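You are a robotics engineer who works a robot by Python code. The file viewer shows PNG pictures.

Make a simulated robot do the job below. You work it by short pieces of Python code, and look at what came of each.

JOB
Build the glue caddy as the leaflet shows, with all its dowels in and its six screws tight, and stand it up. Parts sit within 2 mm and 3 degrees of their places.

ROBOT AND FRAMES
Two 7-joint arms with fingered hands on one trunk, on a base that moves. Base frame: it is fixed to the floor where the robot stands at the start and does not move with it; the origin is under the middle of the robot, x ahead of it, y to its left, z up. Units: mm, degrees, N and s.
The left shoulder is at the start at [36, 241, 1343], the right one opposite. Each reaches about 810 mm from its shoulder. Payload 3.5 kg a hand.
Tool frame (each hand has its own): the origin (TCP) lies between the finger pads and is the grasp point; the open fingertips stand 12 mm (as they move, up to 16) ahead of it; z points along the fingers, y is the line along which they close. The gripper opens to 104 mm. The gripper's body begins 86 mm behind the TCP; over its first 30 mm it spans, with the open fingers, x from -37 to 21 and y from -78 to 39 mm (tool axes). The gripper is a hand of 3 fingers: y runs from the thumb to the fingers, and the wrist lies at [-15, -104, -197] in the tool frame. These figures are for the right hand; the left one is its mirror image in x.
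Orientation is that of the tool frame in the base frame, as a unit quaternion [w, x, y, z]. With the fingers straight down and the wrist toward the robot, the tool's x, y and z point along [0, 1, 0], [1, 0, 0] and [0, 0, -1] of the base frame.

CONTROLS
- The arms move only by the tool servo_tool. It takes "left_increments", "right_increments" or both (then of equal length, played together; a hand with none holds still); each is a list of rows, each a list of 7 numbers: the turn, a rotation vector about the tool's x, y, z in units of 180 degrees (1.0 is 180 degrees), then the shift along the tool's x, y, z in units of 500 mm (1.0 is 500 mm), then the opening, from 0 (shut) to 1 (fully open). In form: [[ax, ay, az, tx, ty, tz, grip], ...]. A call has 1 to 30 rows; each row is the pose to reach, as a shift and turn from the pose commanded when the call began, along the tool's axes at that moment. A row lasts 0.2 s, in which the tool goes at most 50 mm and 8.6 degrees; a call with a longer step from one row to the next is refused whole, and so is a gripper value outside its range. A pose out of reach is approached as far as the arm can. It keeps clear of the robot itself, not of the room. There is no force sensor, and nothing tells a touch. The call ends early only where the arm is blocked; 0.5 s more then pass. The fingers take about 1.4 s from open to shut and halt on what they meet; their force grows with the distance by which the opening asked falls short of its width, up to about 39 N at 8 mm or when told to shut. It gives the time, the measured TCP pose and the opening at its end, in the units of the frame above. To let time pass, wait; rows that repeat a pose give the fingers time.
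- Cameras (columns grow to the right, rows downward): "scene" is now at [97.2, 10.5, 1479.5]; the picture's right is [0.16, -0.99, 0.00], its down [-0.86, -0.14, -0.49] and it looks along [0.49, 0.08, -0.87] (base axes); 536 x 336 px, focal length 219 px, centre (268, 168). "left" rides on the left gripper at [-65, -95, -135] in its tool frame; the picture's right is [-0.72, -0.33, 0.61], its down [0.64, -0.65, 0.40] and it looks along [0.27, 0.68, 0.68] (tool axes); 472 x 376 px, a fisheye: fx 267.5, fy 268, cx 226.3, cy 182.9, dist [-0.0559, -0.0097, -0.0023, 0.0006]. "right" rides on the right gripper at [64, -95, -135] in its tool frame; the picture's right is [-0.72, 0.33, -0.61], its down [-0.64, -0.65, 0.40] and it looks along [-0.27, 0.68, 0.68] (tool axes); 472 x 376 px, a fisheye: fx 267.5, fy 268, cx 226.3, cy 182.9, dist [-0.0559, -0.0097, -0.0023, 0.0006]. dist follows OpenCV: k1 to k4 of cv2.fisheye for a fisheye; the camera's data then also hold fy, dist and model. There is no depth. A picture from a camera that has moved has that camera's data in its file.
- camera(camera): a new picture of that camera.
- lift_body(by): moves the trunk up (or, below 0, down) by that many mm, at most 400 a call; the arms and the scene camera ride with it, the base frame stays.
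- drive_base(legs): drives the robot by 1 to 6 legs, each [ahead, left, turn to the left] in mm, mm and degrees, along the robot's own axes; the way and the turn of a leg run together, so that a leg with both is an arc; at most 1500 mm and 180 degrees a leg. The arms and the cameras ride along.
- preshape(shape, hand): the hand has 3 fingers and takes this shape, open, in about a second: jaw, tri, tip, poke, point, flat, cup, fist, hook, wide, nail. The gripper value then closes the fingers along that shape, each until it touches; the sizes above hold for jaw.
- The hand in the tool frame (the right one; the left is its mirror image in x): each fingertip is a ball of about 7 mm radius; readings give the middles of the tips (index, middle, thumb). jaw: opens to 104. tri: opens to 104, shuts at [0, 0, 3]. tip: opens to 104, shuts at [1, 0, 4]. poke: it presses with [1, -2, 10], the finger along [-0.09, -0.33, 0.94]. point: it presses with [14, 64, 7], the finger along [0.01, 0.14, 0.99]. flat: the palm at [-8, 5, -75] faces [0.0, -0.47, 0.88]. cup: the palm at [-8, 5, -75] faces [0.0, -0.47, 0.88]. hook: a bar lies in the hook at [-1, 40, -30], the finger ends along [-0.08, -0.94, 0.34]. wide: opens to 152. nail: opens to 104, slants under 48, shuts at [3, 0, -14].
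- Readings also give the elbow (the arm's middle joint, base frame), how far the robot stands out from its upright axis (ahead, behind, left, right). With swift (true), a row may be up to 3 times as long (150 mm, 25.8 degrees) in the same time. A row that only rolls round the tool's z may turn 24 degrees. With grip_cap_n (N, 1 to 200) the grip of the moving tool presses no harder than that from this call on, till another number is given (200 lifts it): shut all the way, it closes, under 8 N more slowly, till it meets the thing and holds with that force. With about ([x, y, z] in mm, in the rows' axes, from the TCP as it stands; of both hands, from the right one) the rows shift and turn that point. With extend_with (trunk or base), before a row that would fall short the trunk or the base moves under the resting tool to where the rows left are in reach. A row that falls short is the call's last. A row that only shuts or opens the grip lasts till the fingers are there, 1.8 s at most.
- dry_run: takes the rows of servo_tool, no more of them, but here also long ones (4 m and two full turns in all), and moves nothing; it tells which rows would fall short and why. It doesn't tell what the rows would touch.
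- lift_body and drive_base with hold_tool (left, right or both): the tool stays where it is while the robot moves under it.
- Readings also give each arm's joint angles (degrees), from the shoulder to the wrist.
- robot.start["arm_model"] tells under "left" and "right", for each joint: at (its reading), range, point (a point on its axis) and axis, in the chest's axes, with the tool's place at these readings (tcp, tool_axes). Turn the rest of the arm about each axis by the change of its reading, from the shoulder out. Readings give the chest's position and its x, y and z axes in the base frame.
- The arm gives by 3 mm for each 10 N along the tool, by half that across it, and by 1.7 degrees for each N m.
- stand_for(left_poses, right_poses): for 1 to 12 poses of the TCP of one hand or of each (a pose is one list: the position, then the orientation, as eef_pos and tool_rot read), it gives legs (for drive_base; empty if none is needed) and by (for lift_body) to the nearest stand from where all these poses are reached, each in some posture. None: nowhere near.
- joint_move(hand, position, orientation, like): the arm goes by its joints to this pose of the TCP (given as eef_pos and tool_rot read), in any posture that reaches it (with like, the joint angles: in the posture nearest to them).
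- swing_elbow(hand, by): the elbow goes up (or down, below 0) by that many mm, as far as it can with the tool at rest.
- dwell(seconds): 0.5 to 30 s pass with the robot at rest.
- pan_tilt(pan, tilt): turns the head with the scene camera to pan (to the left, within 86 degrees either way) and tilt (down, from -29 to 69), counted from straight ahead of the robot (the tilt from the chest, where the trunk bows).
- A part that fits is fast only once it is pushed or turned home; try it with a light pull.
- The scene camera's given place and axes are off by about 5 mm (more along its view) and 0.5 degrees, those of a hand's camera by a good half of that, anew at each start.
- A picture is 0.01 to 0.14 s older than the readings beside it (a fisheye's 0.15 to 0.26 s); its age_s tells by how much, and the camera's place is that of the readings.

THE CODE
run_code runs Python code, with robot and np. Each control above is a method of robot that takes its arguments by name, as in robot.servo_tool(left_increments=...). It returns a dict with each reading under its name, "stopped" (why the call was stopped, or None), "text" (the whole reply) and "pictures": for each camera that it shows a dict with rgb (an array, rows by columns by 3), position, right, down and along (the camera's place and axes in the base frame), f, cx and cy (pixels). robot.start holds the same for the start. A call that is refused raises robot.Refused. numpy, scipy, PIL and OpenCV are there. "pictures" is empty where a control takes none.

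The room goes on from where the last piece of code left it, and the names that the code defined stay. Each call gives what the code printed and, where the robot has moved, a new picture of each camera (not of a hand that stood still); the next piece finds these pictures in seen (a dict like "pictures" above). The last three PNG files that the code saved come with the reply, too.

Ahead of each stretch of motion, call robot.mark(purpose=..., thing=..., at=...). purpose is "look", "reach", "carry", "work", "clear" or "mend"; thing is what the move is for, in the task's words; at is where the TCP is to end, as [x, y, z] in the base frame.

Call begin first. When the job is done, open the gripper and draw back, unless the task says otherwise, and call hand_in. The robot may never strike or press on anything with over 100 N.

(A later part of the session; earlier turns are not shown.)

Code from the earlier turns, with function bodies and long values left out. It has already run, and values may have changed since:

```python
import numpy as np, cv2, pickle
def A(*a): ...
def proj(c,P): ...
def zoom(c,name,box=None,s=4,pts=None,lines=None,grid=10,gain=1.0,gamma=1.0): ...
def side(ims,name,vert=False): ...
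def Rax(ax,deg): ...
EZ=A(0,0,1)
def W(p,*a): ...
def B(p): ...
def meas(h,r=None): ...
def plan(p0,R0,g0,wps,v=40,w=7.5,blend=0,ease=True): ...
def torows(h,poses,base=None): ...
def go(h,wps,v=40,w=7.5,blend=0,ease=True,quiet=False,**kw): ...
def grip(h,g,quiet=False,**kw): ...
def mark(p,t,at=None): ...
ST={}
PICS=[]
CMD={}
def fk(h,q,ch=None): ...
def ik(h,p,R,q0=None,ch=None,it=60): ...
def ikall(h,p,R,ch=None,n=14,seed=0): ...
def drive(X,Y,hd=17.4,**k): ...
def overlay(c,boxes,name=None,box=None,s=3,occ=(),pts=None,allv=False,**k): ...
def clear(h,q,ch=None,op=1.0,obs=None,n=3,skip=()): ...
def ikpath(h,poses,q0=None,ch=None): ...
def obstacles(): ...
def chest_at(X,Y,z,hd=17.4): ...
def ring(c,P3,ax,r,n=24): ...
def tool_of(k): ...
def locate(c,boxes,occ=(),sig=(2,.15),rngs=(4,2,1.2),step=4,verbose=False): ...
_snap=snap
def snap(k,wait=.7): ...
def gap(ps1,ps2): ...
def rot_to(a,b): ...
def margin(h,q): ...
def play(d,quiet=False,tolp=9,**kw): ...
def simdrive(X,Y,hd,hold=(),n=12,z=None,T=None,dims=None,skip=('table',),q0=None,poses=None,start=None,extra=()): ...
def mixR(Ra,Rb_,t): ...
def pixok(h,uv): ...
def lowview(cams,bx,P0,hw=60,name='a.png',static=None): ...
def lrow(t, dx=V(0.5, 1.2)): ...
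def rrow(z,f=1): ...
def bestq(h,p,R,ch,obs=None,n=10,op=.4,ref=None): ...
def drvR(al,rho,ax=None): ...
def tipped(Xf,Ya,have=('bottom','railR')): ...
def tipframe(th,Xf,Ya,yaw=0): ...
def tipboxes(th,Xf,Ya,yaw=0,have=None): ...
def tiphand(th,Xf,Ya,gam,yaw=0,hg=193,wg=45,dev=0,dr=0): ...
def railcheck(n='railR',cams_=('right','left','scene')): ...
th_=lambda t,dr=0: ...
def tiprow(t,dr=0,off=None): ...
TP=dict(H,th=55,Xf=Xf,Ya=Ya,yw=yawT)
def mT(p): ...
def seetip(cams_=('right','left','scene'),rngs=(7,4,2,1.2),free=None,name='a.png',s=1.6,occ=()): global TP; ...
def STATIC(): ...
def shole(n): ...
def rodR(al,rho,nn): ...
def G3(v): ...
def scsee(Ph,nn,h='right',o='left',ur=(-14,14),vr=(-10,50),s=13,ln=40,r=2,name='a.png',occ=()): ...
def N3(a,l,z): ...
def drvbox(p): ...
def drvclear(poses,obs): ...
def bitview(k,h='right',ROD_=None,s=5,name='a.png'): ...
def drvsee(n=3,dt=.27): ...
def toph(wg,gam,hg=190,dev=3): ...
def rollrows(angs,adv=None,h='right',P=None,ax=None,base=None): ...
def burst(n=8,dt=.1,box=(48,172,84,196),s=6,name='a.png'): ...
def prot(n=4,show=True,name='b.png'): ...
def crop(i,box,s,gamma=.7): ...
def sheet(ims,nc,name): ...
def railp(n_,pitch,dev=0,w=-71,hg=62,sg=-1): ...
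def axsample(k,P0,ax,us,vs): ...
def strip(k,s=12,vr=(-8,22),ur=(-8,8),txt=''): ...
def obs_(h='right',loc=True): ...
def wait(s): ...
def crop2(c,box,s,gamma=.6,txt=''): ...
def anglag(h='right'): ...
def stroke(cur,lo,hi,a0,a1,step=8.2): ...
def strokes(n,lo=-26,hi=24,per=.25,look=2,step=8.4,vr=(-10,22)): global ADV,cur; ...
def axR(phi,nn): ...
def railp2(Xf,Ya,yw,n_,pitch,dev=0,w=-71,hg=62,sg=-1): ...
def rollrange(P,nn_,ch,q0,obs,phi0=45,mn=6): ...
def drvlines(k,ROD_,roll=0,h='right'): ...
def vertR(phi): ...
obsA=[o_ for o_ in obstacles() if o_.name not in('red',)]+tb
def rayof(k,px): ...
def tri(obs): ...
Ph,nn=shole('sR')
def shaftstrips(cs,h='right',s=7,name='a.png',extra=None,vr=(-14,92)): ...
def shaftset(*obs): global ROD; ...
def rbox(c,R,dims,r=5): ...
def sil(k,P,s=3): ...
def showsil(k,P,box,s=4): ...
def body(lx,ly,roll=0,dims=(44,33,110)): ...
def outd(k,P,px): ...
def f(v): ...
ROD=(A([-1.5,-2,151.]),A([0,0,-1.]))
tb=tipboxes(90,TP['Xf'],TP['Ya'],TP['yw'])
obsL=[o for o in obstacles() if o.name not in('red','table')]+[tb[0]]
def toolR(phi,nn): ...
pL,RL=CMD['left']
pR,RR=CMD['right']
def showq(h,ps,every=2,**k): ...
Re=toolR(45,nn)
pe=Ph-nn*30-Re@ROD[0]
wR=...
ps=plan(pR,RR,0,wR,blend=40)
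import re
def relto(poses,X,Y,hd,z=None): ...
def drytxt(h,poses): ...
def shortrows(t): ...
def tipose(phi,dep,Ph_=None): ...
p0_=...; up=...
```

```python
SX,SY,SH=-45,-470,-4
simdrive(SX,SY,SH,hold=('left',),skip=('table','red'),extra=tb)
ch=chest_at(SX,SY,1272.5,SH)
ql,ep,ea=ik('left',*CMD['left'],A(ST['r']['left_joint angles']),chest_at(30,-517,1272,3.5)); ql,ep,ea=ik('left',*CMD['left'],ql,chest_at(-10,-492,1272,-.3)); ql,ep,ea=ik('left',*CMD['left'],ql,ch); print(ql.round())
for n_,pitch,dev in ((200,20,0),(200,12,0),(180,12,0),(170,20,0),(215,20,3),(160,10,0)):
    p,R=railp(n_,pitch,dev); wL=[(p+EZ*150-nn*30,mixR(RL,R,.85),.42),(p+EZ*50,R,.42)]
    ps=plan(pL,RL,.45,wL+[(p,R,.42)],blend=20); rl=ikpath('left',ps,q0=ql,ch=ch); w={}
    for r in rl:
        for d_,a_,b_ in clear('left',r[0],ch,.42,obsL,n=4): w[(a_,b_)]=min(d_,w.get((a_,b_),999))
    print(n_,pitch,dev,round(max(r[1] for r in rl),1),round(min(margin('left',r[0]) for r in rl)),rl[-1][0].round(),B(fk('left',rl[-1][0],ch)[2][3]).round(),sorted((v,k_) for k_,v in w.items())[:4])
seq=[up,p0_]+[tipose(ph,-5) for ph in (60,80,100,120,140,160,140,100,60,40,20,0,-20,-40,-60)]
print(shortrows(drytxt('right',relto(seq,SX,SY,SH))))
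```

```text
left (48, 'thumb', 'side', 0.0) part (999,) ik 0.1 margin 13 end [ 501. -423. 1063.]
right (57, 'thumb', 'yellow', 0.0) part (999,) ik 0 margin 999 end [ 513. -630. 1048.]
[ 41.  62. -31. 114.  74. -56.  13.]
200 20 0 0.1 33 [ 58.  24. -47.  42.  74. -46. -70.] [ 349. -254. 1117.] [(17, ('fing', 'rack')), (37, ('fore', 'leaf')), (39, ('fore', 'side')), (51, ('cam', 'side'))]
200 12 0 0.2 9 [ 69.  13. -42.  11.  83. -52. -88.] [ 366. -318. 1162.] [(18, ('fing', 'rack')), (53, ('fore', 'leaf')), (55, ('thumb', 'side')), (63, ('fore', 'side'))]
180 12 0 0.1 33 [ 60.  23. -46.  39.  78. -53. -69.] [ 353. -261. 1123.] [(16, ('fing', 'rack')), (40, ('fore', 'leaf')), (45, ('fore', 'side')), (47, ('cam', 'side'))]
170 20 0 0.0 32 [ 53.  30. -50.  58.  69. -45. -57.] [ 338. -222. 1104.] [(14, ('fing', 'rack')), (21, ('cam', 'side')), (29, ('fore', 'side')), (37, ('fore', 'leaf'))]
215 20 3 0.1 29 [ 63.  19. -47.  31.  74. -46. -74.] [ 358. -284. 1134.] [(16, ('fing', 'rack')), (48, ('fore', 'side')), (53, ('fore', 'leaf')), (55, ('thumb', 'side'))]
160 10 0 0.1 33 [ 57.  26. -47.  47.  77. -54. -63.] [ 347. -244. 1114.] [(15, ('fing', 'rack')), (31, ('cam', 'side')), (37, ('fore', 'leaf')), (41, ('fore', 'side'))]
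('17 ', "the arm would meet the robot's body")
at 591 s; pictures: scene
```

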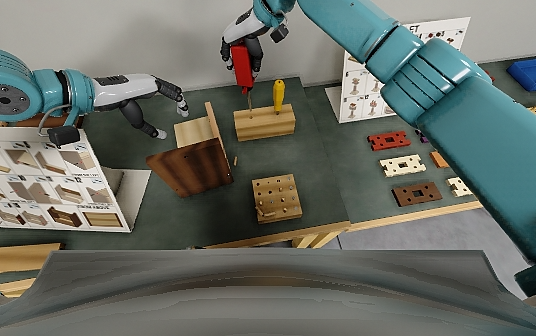

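```python
mark('carry','driver',W(513,-630,1048))
drive(SX,SY,SH,hold_tool='left')
cams=seetip(name=None); Ph,nn=shole('sR'); kr,kl,ks_=cams
tb=tipboxes(90,TP['Xf'],TP['Ya'],TP['yw']); obsL=[o for o in obstacles() if o.name not in('red','table')]+[tb[0]]; obsA=[o_ for o_ in obstacles() if o_.name not in('red',)]+tb
VOR=tool_of(kr)[0]-meas('right')[0]; VOL=tool_of(kl)[0]-meas('left')[0]; print(VOR,VOL)
pR,RR=CMD['right']; pL,RL=CMD['left']
Re=toolR(45,nn); pe=Ph-nn*28-Re@ROD[0]-VOR
wR=[(W(400,-605,1000),mixR(RR,Re,.55),0),(pe-nn*12+W(0,-15,30)-W(0,0,0),Re,0),(pe,Re,0)]
psR=plan(pR,RR,0,wR,blend=25,v=32,w=6.5); rr=showq('right',psR,every=4)
print(drvclear(psR,obsA),min(clear('right',r[0],None,.35,obsA,n=2)[0] for r in rr),shortrows(drytxt('right',psR[:30])))
pg,Rg=railp(180,16,0); pg=pg-VOL
wL=[(pg+EZ*150-nn*40,mixR(RL,Rg,.85),.42),(pg+EZ*45,Rg,.42)]
psL=plan(pL,RL,.45,wL,blend=25,v=25,w=5); rl=showq('left',psL,every=4); print(min(clear('left',r[0],None,.42,obsL,n=2)[0] for r in rl),shortrows(drytxt('left',psL)),gap([psL[0]]*4+psL,psR))
```

```text
left bench [ 497.43 -424.47 1061.1 ] off [0. 0. 0.] ang [0. 0. 0.] open 46.2 q [39.1, 63.4, -30.8, 115.5, 74.2, -54.8, 13.2] elbow [ 287.  -63. 1164.]
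right bench [ 509.29 -631.08 1047.3 ] off [0. 0. 0.] ang [0. 0. 0.] open 33.7 q [78.3, 0.7, -59.6, 52.8, 75.8, -70.0, -29.3] elbow [ 193. -806. 1203.]
t 594.4 robot bench [ -47.1  -472.64] head -4.4 chest z 1272.6 stopped None
th=89.89(0.08) Xf=456.82(0.26) Ya=-426.97(0.23) yw=8.74(0.07)
resid [(543, 378, 0.14), (544, 347, 0.18), (545, 197, 0.08)]
[0.81 0.56 0.23] [-0.55 -0.17  1.24]
0 [ 504. -630. 1045.] [ 77.   2. -61.  58.  74. -69. -28.] 0.0 25 [ 188. -813. 1194.]
4 [ 465. -620. 1028.] [ 72.  13. -68.  86.  62. -64. -29.] 0.0 36 [ 158. -857. 1165.]
8 [ 425. -611. 1011.] [ 68.  20. -75. 106.  46. -59. -34.] 0.0 38 [ 129. -886. 1145.]
12 [ 381. -595.  982.] [ 61.  26. -85. 118.  23. -54. -40.] 0.0 26 [  95. -902. 1118.]
16 [ 327. -569.  931.] [ 51.  29. -96. 121.  -6. -47. -48.] 0.0 23 [  51. -901. 1076.]
20 [ 284. -538.  874.] [  40.   29. -102.  112.  -35.  -36.  -53.] 0.0 32 [  11. -886. 1041.]
22 [ 290. -527.  854.] [  38.   26. -101.  106.  -37.  -34.  -51.] 0.1 38 [  12. -870. 1030.]
[(13, 'block'), (25, 'side'), (29, 'table'), (43, 'railR')] (27, 'fing', 'table') ok
0 [ 505. -428. 1058.] [ 41.  62. -32. 114.  74. -56.  10.] 0.0 30 [ 290.  -70. 1159.]
4 [ 562. -455. 1033.] [ 53.  49. -40.  96.  72. -62. -14.] 0.0 48 [ 331. -133. 1146.]
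8 [ 613. -475.  993.] [ 59.  39. -46.  77.  70. -62. -37.] 0.0 53 [ 353. -188. 1144.]
12 [ 643. -470.  914.] [ 58.  32. -48.  59.  72. -54. -55.] 0.0 55 [ 352. -223. 1126.]
13 [ 645. -470.  909.] [ 58.  31. -48.  57.  73. -53. -57.] 0.1 54 [ 352. -226. 1125.]
(39, 'cam', 'side') ok (111, 2, 'fing', 'fing')
at 594 s; pictures: scene, right, left
```

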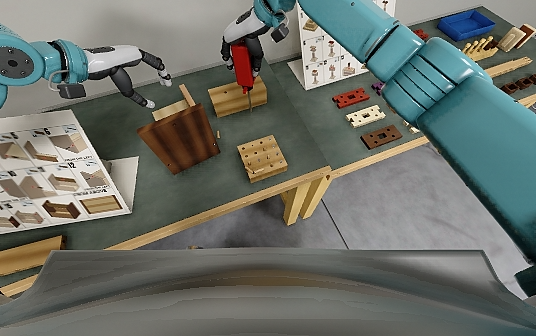

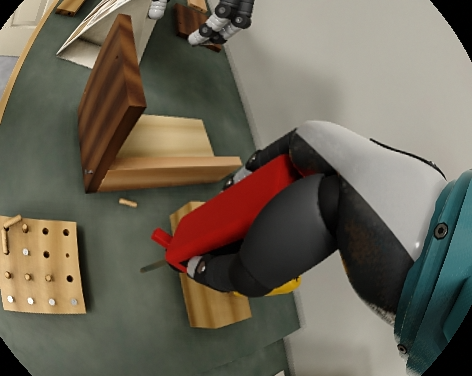

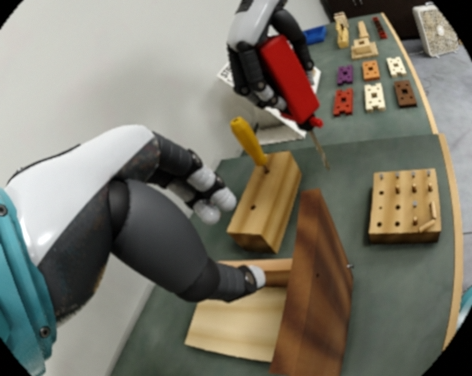

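```python
wR=[(W(400,-600,1012),mixR(RR,Re,.58),0),(pe-nn*12+W(0,-12,36)-W(0,0,0),Re,0),(pe,Re,0)]
psR=plan(pR,RR,0,wR,blend=25,v=32,w=6.5); print(drvclear(psR,obsA),len(psR))
mark('carry','driver',pe)
play({'right':psR}); print(ST['r']['right_fingertips'])
kr=locate(snap('right'),STATIC(),sig=(2.5,.3),rngs=(7,4,2,1.2)); kl=locate(snap('left'),STATIC(),sig=(2.5,.3),rngs=(7,4,2,1.2))
t,d=shaftstrips([kr,kl],vr=(-40,92),extra=[Ph,Ph-nn*8.3]); print(G3(t-Ph),G3(-d*100))
zoom(kr,'b.png',(100,220,200,300),10,gamma=.7)
```

```text
[(15, 'block'), (25, 'side'), (29, 'table'), (43, 'railR')] 23
right bench [ 289.6  -527.54  855.3 ] off [-0.81 -0.21  1.24] ang [0.07 0.33 0.18] open 32.4 q [37.7, 26.4, -100.8, 106.3, -36.5, -33.6, -51.7] elbow [  11. -869. 1032.]
t 599.9 robot bench [ -47.16 -472.52] head -4.4 chest z 1273.0 stopped None
[[5.8, 23.8, 3.8], [-10.2, 25.9, 3.9], [1.4, -25.9, 2.5]]
[-29.63   1.97   1.76] [100.     0.1   -0.13]
at 600 s; pictures: scene, right, a.png, b.png
```

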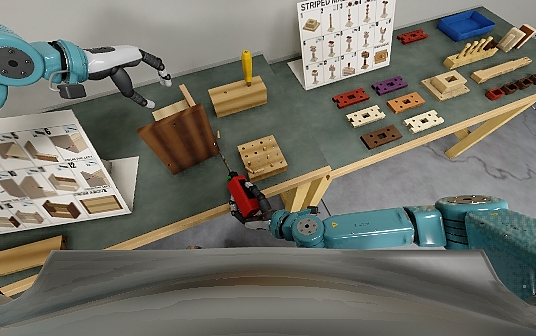

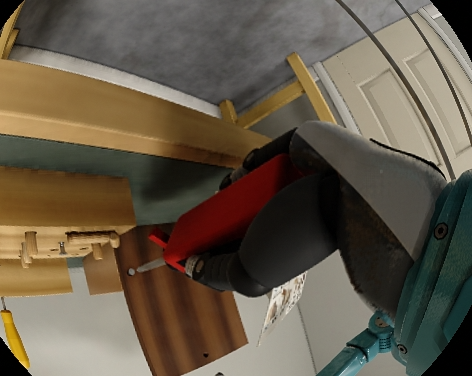

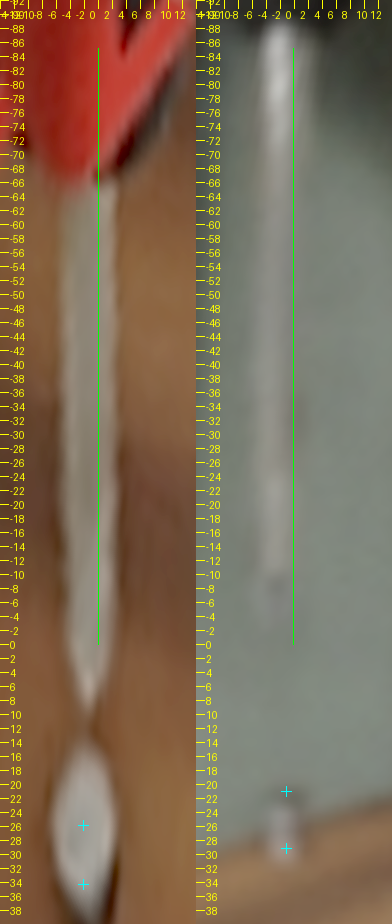

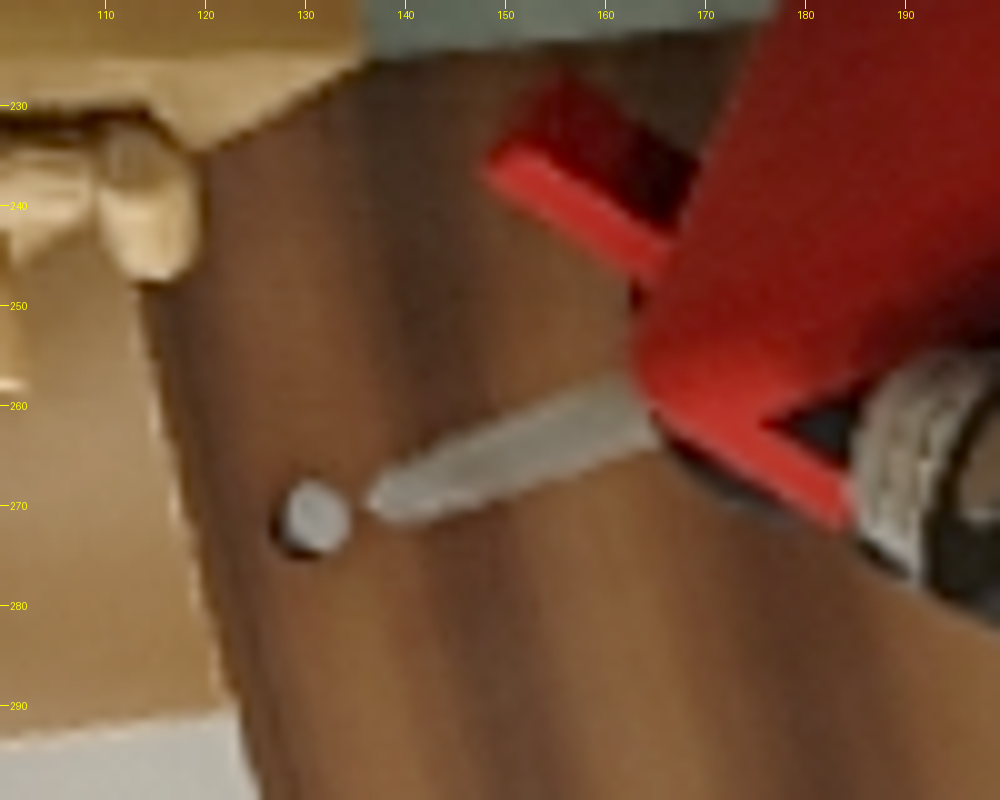

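```python
t,d=shaftset((-1.3,-1.3,-8.5),(-2.7,-2.0,1)); print(G3(t-Ph),G3(-d*100))
mark('reach','rail',pg+EZ*45)
play({'left':psL})
kl=locate(snap('left'),STATIC(),sig=(2.5,.3),rngs=(7,4,2,1.2)); pv,Rv_=tool_of(kl); print(G3(pv-railp(180,16,0)[0]))
overlay(kl,mT(TP),'a.png',s=2,gamma=.7)
```

```text
ROD [  0.7  -4.1 150.1] [-0.02  0.02 -1.  ]
[-30.31  -1.59   0.89] [99.99 -1.06 -0.04]
left bench [ 645.83 -466.58  909.2 ] off [0.55 3.33 0.26] ang [ 0.1   0.29 -0.1 ] open 44.5 q [57.7, 30.6, -46.8, 56.5, 72.4, -54.1, -57.6] elbow [ 353. -225. 1127.]
t 603.2 robot bench [ -47.16 -472.52] head -4.4 chest z 1273.0 stopped None
[-0.07  2.91 45.16]
at 603 s; pictures: scene, left, a.png
```

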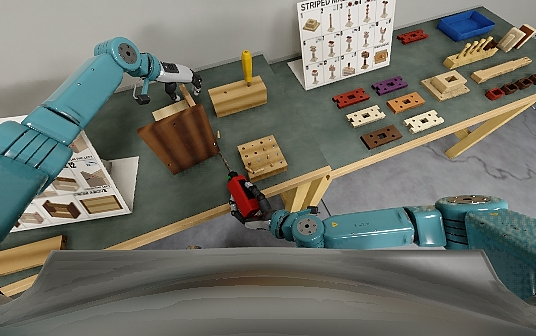

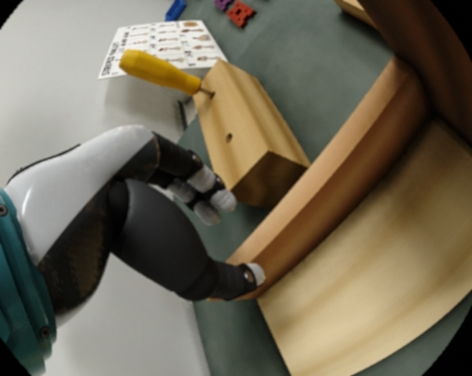

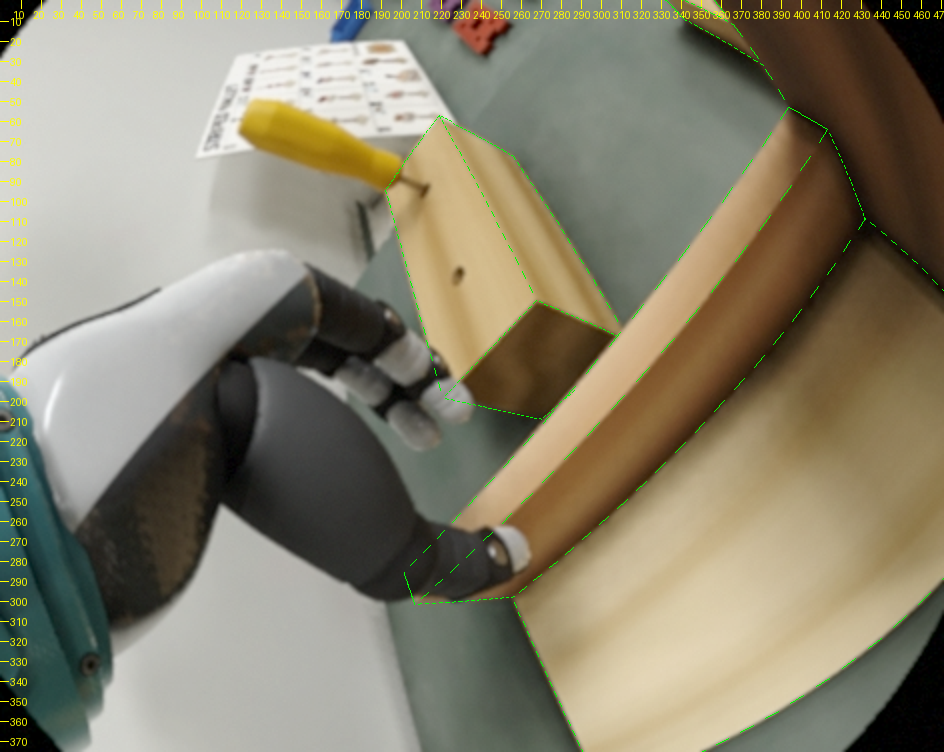

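```python
ly=np.cross(EZ,nn); pg2=pg-ly*1.2-EZ*4
mark('reach','rail',pg2)
go('left',[(pg2,Rg,.36)],v=16,quiet=True)
kl=locate(snap('left'),STATIC(),sig=(2.5,.3),rngs=(7,4,2,1.2)); pv,Rv_=tool_of(kl); e=G3(pv-railp(180,16,0,hg=58)[0]); print(e,G3(meas('left')[0]-CMD['left'][0]))
if abs(e[1])<2.5:
    grip('left',0); print(ST['r']['left_fingertips'])
    cams=seetip(name=None); Ph,nn=shole('sR'); kr,kl,ks_=cams
```

```text
[-0.54 -0.37  2.02] [-0.31 -0.16  2.06]
left bench [ 645.62 -470.92  861.9 ] off [0.16 0.18 1.96] ang [-0.02  0.19 -0.12] open 10.6 q [55.8, 25.8, -45.8, 46.5, 74.2, -49.2, -66.1] elbow [ 347. -246. 1113.]
t 606.3 robot bench [ -47.16 -472.52] head -4.4 chest z 1273.0 stopped None
[[-6.2, 12.8, 3.8], [10.3, 13.9, 4.0], [-0.1, -13.5, 2.3]]
th=89.99(0.10) Xf=457.58(0.39) Ya=-426.22(0.28) yw=8.72(0.12)
resid [(550, 266, 0.17), (551, 195, 0.24), (552, 196, 0.15)]
at 606 s; pictures: scene, left
```

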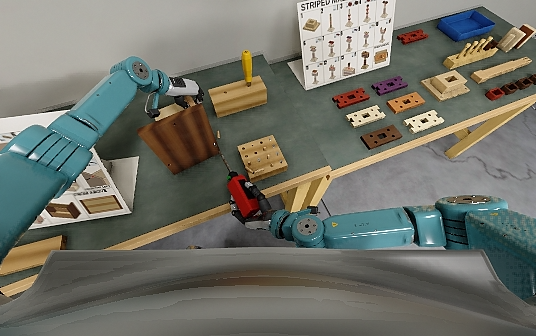

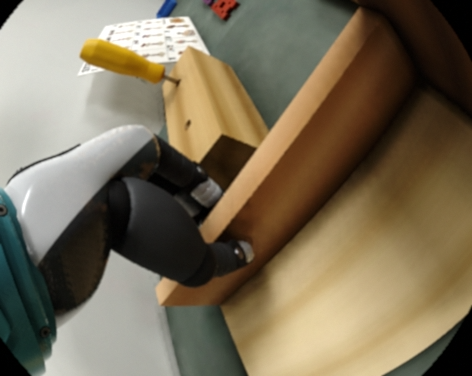

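```python
def tipnow(k=None):
    k=k or locate(snap('right'),STATIC(),sig=(2.5,.3),rngs=(7,4,2,1.2)); p,R=tool_of(k); return k,p+R@ROD[0],R@ROD[1],p,R
def headview(k,t,d,prot_,name='a.png',s=16,r=22):
    c_=proj(k,Ph-nn*prot_); box=tuple(int(x) for x in (c_[0]-r,c_[1]-r*.7,c_[0]+r*1.5,c_[1]+r*.7))
    return zoom(k,name,box,s,gamma=.7,lines=[ring(k,Ph-nn*prot_,nn,4),proj(k,A([t,t+d*60]))],grid=5)
k,t,d,p,R=tipnow(kr); print(G3(t-Ph),G3(-d*100))
im0=headview(k,t,d,8.3,None)
pc,Rc=CMD['right']; Q=rot_to(-d,nn); Rn=Q@Rc
pn=pc+((Ph-nn*12)-Q@(t-p))-p+ (meas('right')[0]-pc)*.5
mark('work','screw',pn)
rowsR=plan(pc,Rc,0,[(pn,Rn,0)],v=6); pl,Rl=CMD['left']
play({'right':rowsR,'left':[(pl-EZ*3*(i+1)/len(rowsR),Rl,0) for i in range(len(rowsR))]})
k,t,d,p,R=tipnow(); print(G3(t-Ph),G3(-d*100))
side([im0,headview(k,t,d,8.3,None)],'a.png')
```

```text
[-29.89  -2.52   1.05] [99.99 -1.1  -0.11]
right bench [ 306.71 -524.1   854.8 ] off [-0.87 -0.29  1.34] ang [-0.04  0.3  -0.02] open 32.0 q [39.4, 24.4, -100.4, 103.2, -34.5, -31.7, -51.6] elbow [  24. -867. 1032.]
left bench [ 646.41 -471.06  861.2 ] off [0.95 0.04 4.26] ang [-0.15  0.2  -0.02] open 10.5 q [55.8, 25.6, -45.8, 46.1, 74.1, -49.0, -66.2] elbow [ 347. -248. 1110.]
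t 607.6 robot bench [ -47.16 -472.52] head -4.4 chest z 1273.6 stopped None
[-12.44  -0.54   0.06] [100.    -0.26   0.04]
at 608 s; pictures: scene, right, a.png
```

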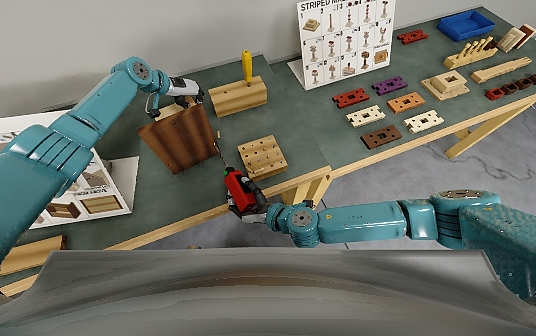

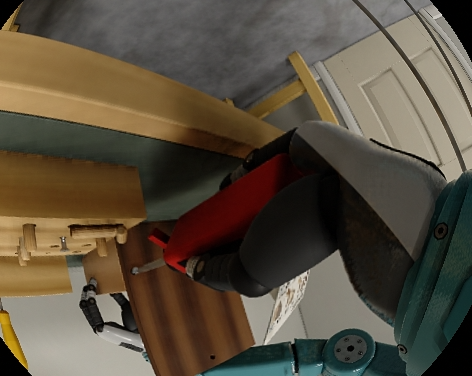

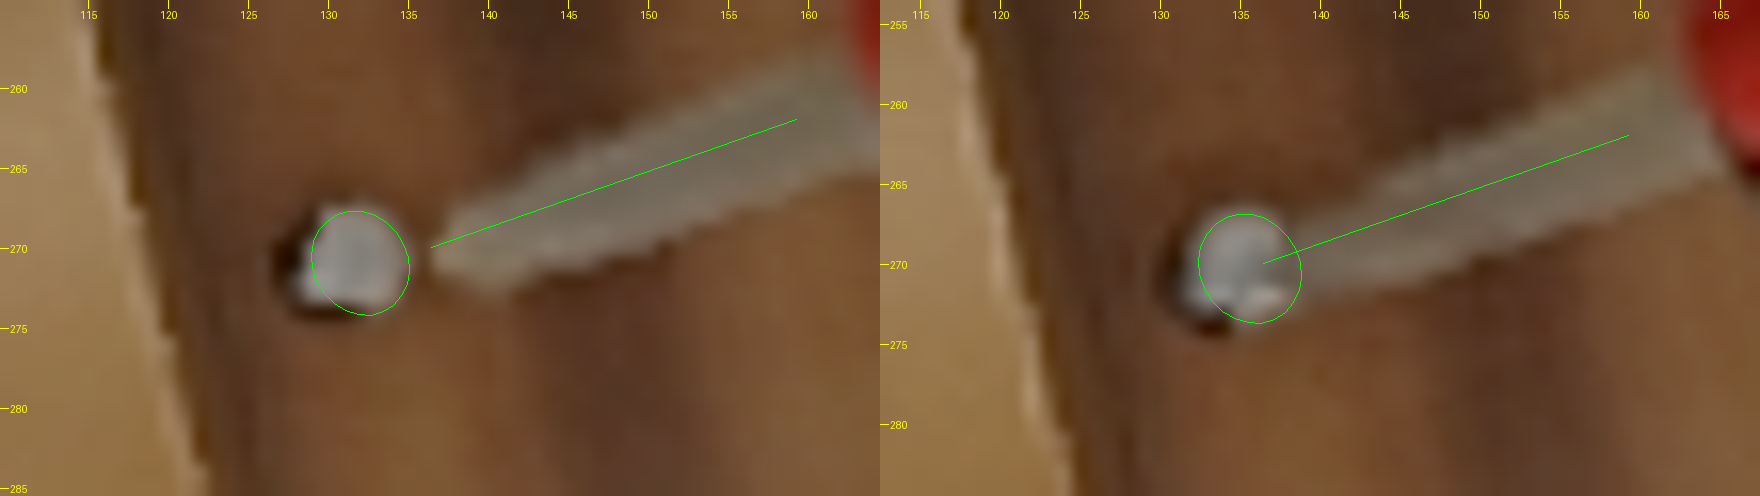

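```python
PR0=CMD['right']; PL0=CMD['left']; TIP0=float((t-Ph)@nn)
def see2(prot_=6):
    k,t,d,p,R=tipnow(); lag=G3(meas('right')[0]-CMD['right'][0]); ll=G3(meas('left')[0]-CMD['left'][0]); dl=float((meas('left')[0]-ML0)@nn)
    print(round(ST['r']['t'],1),'tip',G3(t-Ph),'left moved',round(dl,1),'enc adv',round(float((meas('right')[0]-MR0)@nn)-dl,1),'lag',lag,'ang',anglag(),'Llag',ll,ST['r']['right_opening'])
    c_=proj(k,t); return k
def hv(k,s=12): return crop(k,(120,254,170,284),s,.7)
ML0=meas('left')[0]; MR0=meas('right')[0]
def pushto(a,b,n=4):
    a0=float((CMD['right'][0]-PR0[0])@nn); b0=-float((CMD['left'][0]-PL0[0])@nn)
    play({'right':[(PR0[0]+nn*x,PR0[1],0) for x in np.linspace(a0,a,n+1)[1:]],'left':[(PL0[0]-nn*x,PL0[1],0) for x in np.linspace(b0,b,n+1)[1:]]},quiet=True,tolp=30)
mark('work','screw',PR0[0]+nn*13)
ks=[k]; pushto(12.5,2,5); ks.append(see2())
for i in range(3): wait(1); ks.append(see2())
sheet([hv(k_) for k_ in ks],3,'a.png'); print(ST['r']['right_fingertips'],ST['r']['left_fingertips'])
```

```text
608.9 tip [-5.12  0.21 -2.52] left moved 0.0 enc adv 7.6 lag [-5.75  0.22 -1.76] ang [-0.08  0.62 -0.15] Llag [ 2.99 -0.47  4.36] 32.3
610.0 tip [-4.82  0.61 -2.1 ] left moved 0.1 enc adv 7.8 lag [-5.49  0.53 -1.36] ang [-0.22  0.46  0.02] Llag [ 3.08 -0.51  4.36] 32.8
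611.0 tip [-4.79  0.67 -1.68] left moved 0.3 enc adv 7.6 lag [-5.49  0.31 -1.36] ang [-0.17  0.33  0.16] Llag [ 3.22 -0.47  4.46] 33.0
612.0 tip [-4.83  0.33 -1.81] left moved 0.3 enc adv 7.7 lag [-5.4   0.26 -1.36] ang [-0.17  0.33  0.16] Llag [ 3.22 -0.47  4.36] 33.1
[[7.5, 23.3, 4.3], [-10.0, 26.0, 4.0], [0.4, -25.2, 3.4]] [[-6.2, 12.8, 3.8], [8.3, 14.2, 3.7], [0.1, -13.5, 2.1]]
at 612 s; pictures: scene, right, a.png
```

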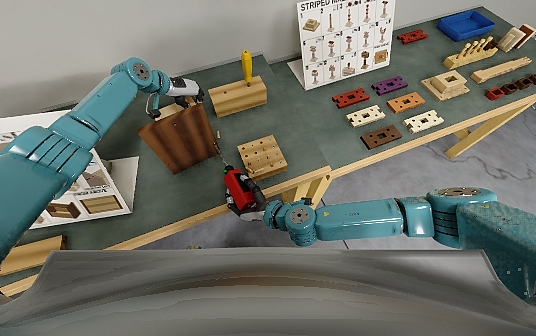

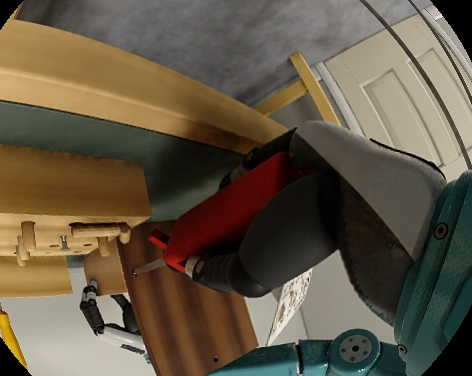

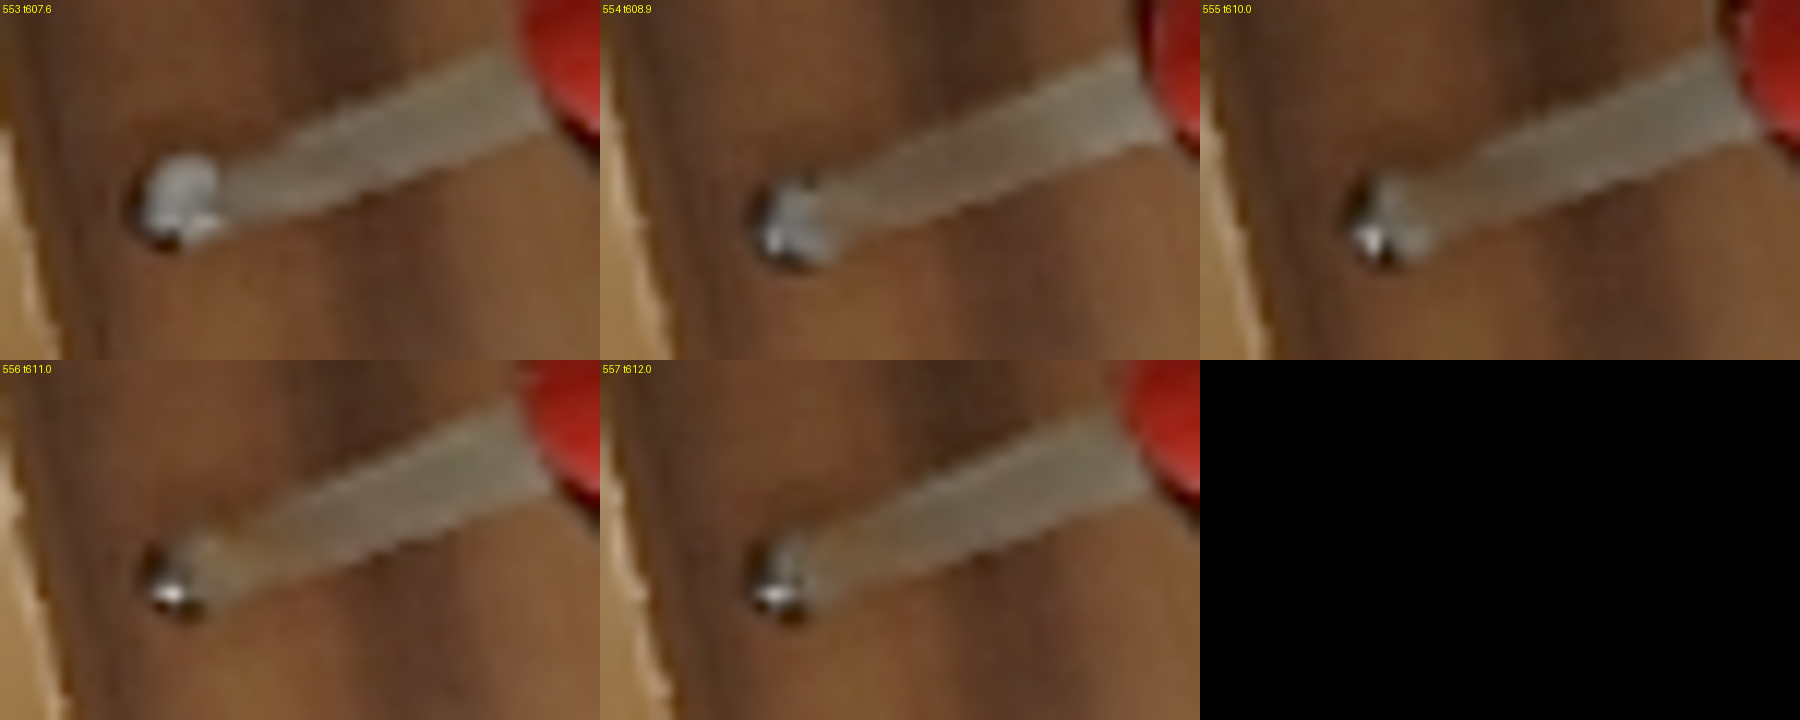

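```python
ks=[ks[-1]]; pushto(21,6,5); ks.append(see2())
for i in range(4): wait(1); ks.append(see2())
sheet([hv(k_) for k_ in ks],3,'a.png'); print(ST['r']['right_fingertips'],ST['r']['left_fingertips'])
```

```text
613.5 tip [-0.06  0.93 -4.98] left moved 0.2 enc adv 12.1 lag [-9.6   0.39 -1.96] ang [-0.45  0.76  0.19] Llag [7.12 0.92 3.76] 33.6
616.5 tip [ 1.28  0.86 -4.67] left moved 0.1 enc adv 14.5 lag [-7.31 -0.85 -2.46] ang [-0.52  0.8   0.26] Llag [7.03 0.96 3.66] 33.5
618.4 tip [ 1.51  1.02 -4.56] left moved 0.1 enc adv 14.8 lag [-7.05 -0.76 -2.36] ang [-0.52  0.8   0.26] Llag [7.03 0.96 3.66] 33.5
619.4 tip [ 1.53  1.02 -4.54] left moved 0.1 enc adv 14.9 lag [-6.96 -0.8  -2.26] ang [-0.52  0.8   0.26] Llag [7.03 0.96 3.66] 33.5
620.4 tip [ 1.68  1.05 -4.51] left moved -0.0 enc adv 15.0 lag [-6.91 -0.71 -2.26] ang [-0.52  0.8   0.26] Llag [6.94 1.01 3.66] 33.5
[[6.1, 23.1, 4.6], [-9.8, 29.2, 4.2], [-10.3, -24.8, 1.2]] [[-6.2, 12.8, 3.8], [8.3, 14.2, 3.7], [1.7, -13.3, 1.6]]
at 620 s; pictures: scene, right, a.png
```

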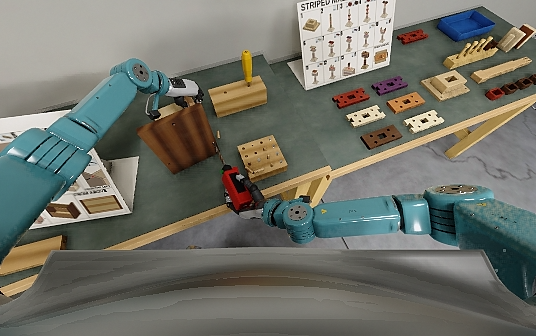

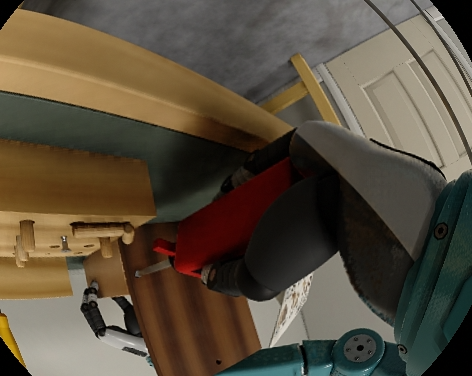

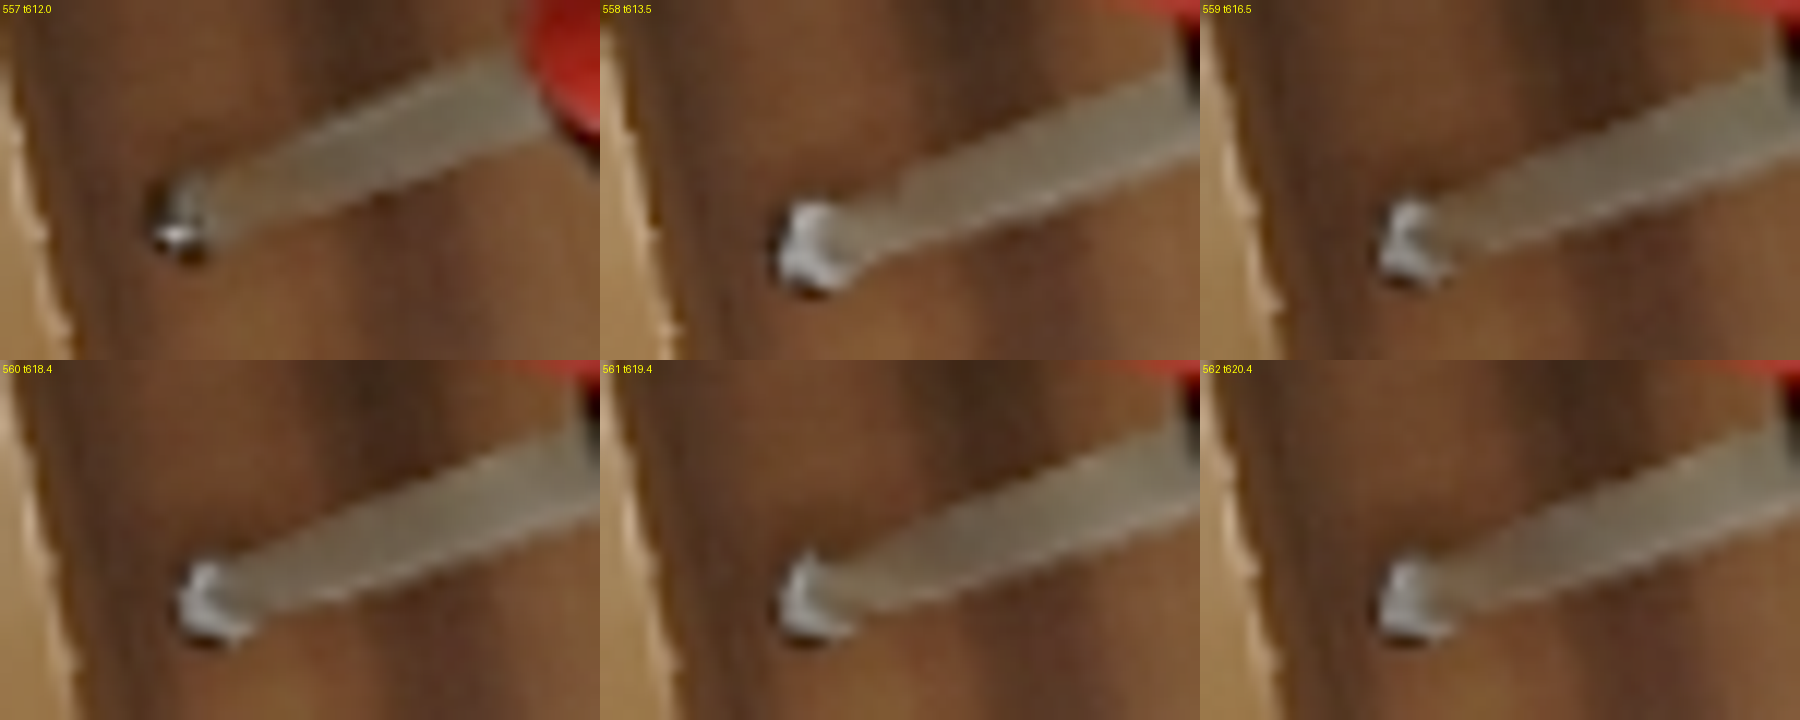

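```python
ka=prot(4); kb=PICS[553]
side([zoom(kb,None,(124,260,148,280),22,gamma=.7,grid=2),zoom(PICS[557],None,(124,260,148,280),22,gamma=.7,grid=2),zoom(ka,None,(126,263,150,283),22,gamma=.7,grid=2)],'a.png')
side([zoom(PICS[557],None,(120,120,340,320),4,gamma=.7),zoom(ka,None,(120,120,340,320),4,gamma=.7)],'b.png')
cams=seetip(name=None); Ph,nn=shole('sR'); k=cams[0]
for pr in (0,2,4,6,8): print(pr,proj(k,Ph-nn*pr))
zoom(prot.__call__ and _snap('scene'),'c.png',(200,120,260,200),12,gamma=.7)
```

```text
th=89.98(0.10) Xf=459.41(0.41) Ya=-425.31(0.27) yw=8.70(0.11)
resid [(567, 263, 0.14), (568, 177, 0.22), (569, 195, 0.11)]
0 [137.1  274.01]
2 [137.73 273.81]
4 [138.37 273.6 ]
6 [139.02 273.39]
8 [139.68 273.17]
at 620 s; pictures: a.png, b.png, c.png
```

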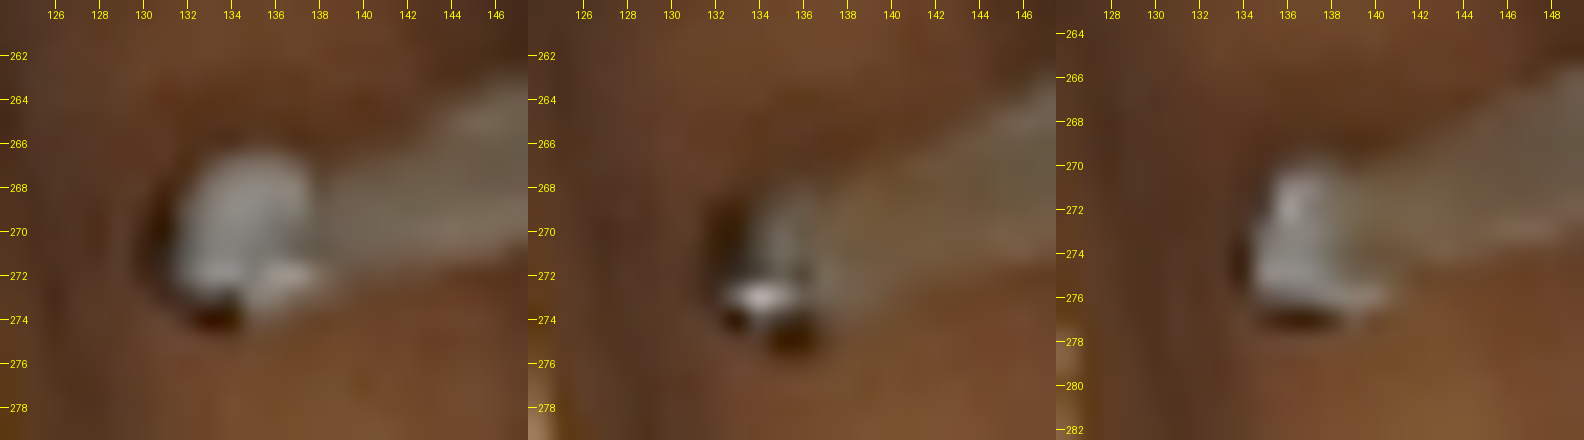

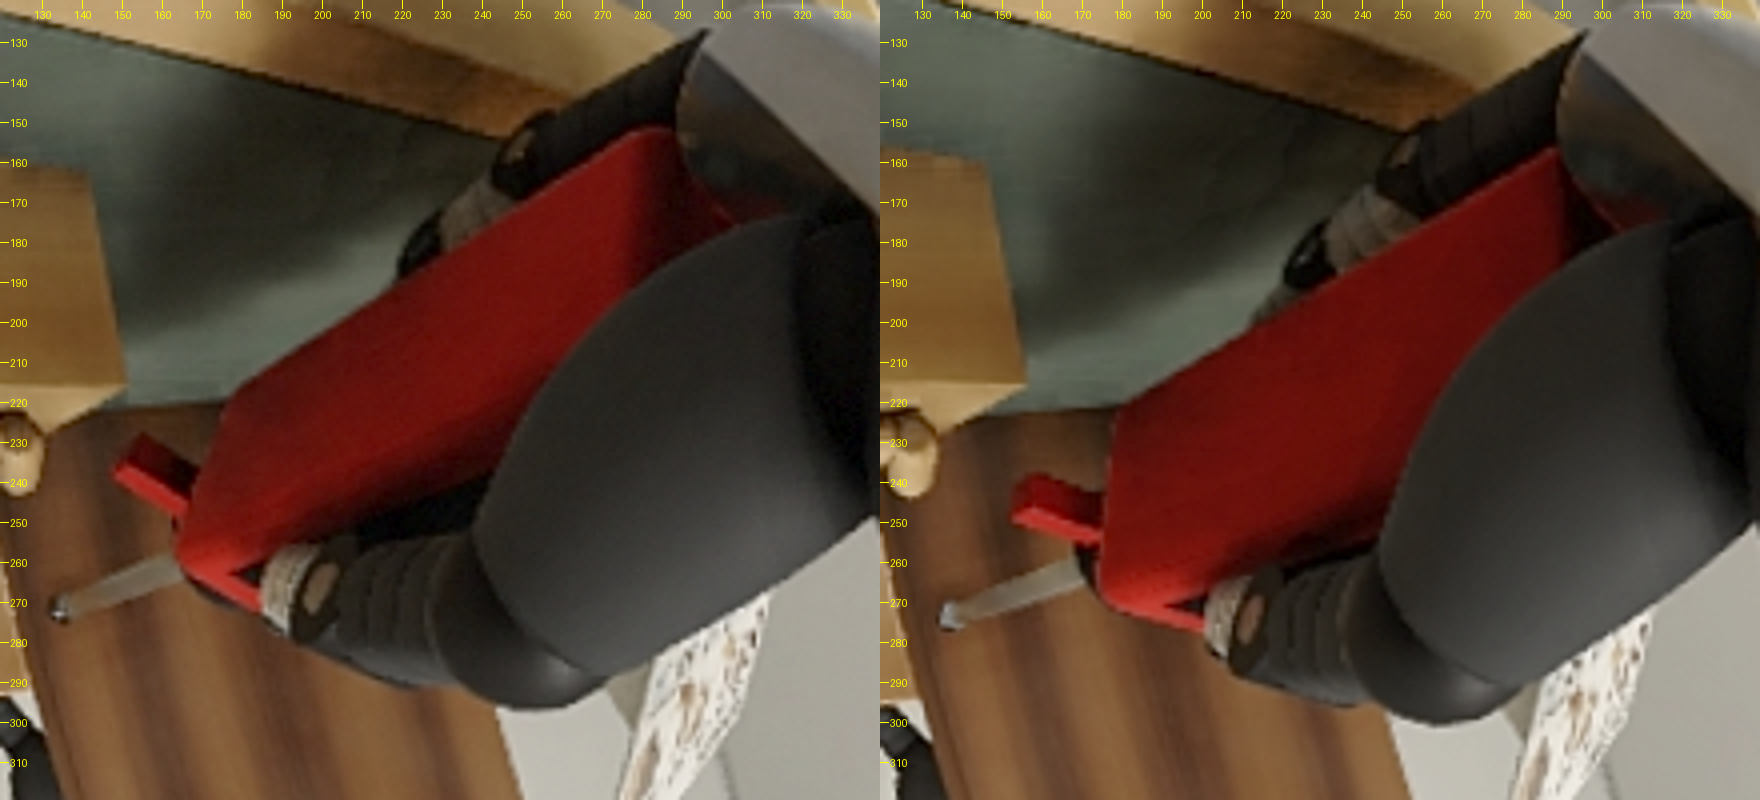

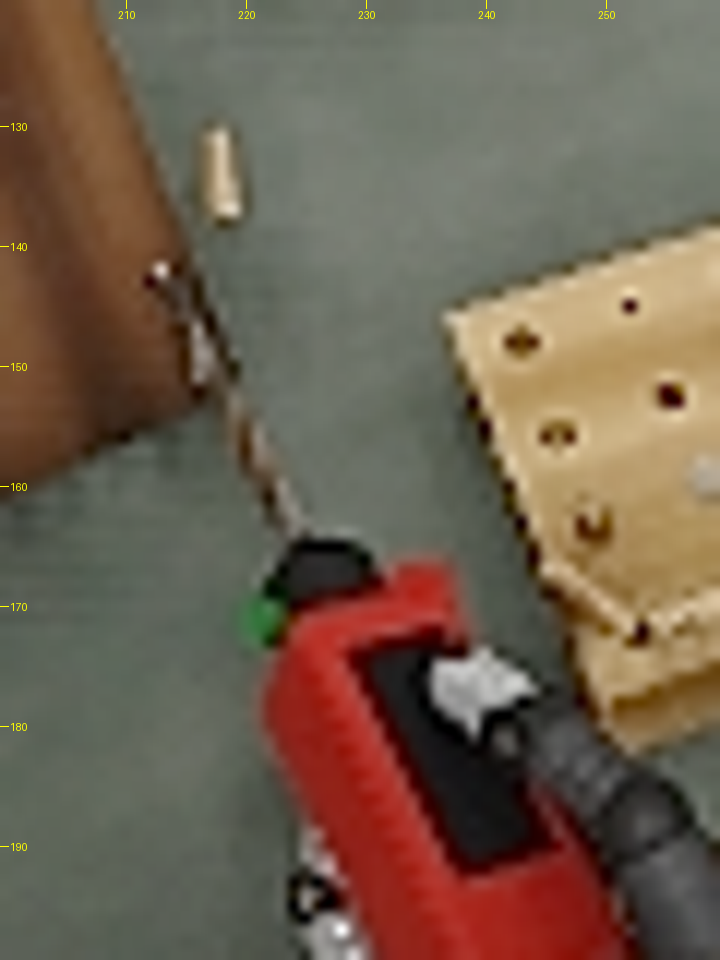

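```python
ks=[ks[-1]]; pushto(25,6.5,3); ks.append(see2()); print(ST['r']['right_fingertips'])
wait(1); ks.append(see2())
side([zoom(k_,None,(126,263,150,283),22,gamma=.7,grid=2) for k_ in ks],'a.png'); print(ST['r']['right_fingertips'],ST['r']['left_fingertips'])
side([zoom(k_,None,(120,120,340,320),2.5,gamma=.7) for k_ in ks],'b.png')
```

```text
621.2 tip [ 1.69  2.17 -4.7 ] left moved -0.0 enc adv 16.4 lag [-9.5   2.17 -2.16] ang [-0.52  0.8   0.26] Llag [7.44 0.79 3.66] 33.5
[[5.8, 21.7, 4.2], [-9.8, 29.2, 4.2], [-10.8, -25.0, 1.3]]
623.8 tip [ 2.79  1.95 -4.63] left moved -0.1 enc adv 18.3 lag [-7.66  1.38 -0.86] ang [-0.55  0.8   0.45] Llag [7.4  0.7  3.66] 33.8
[[5.8, 21.7, 4.2], [-9.8, 29.2, 4.2], [-10.8, -25.0, 1.3]] [[-6.2, 12.8, 3.8], [8.3, 14.2, 3.7], [1.7, -13.3, 1.6]]
at 624 s; pictures: scene, a.png, b.png
```

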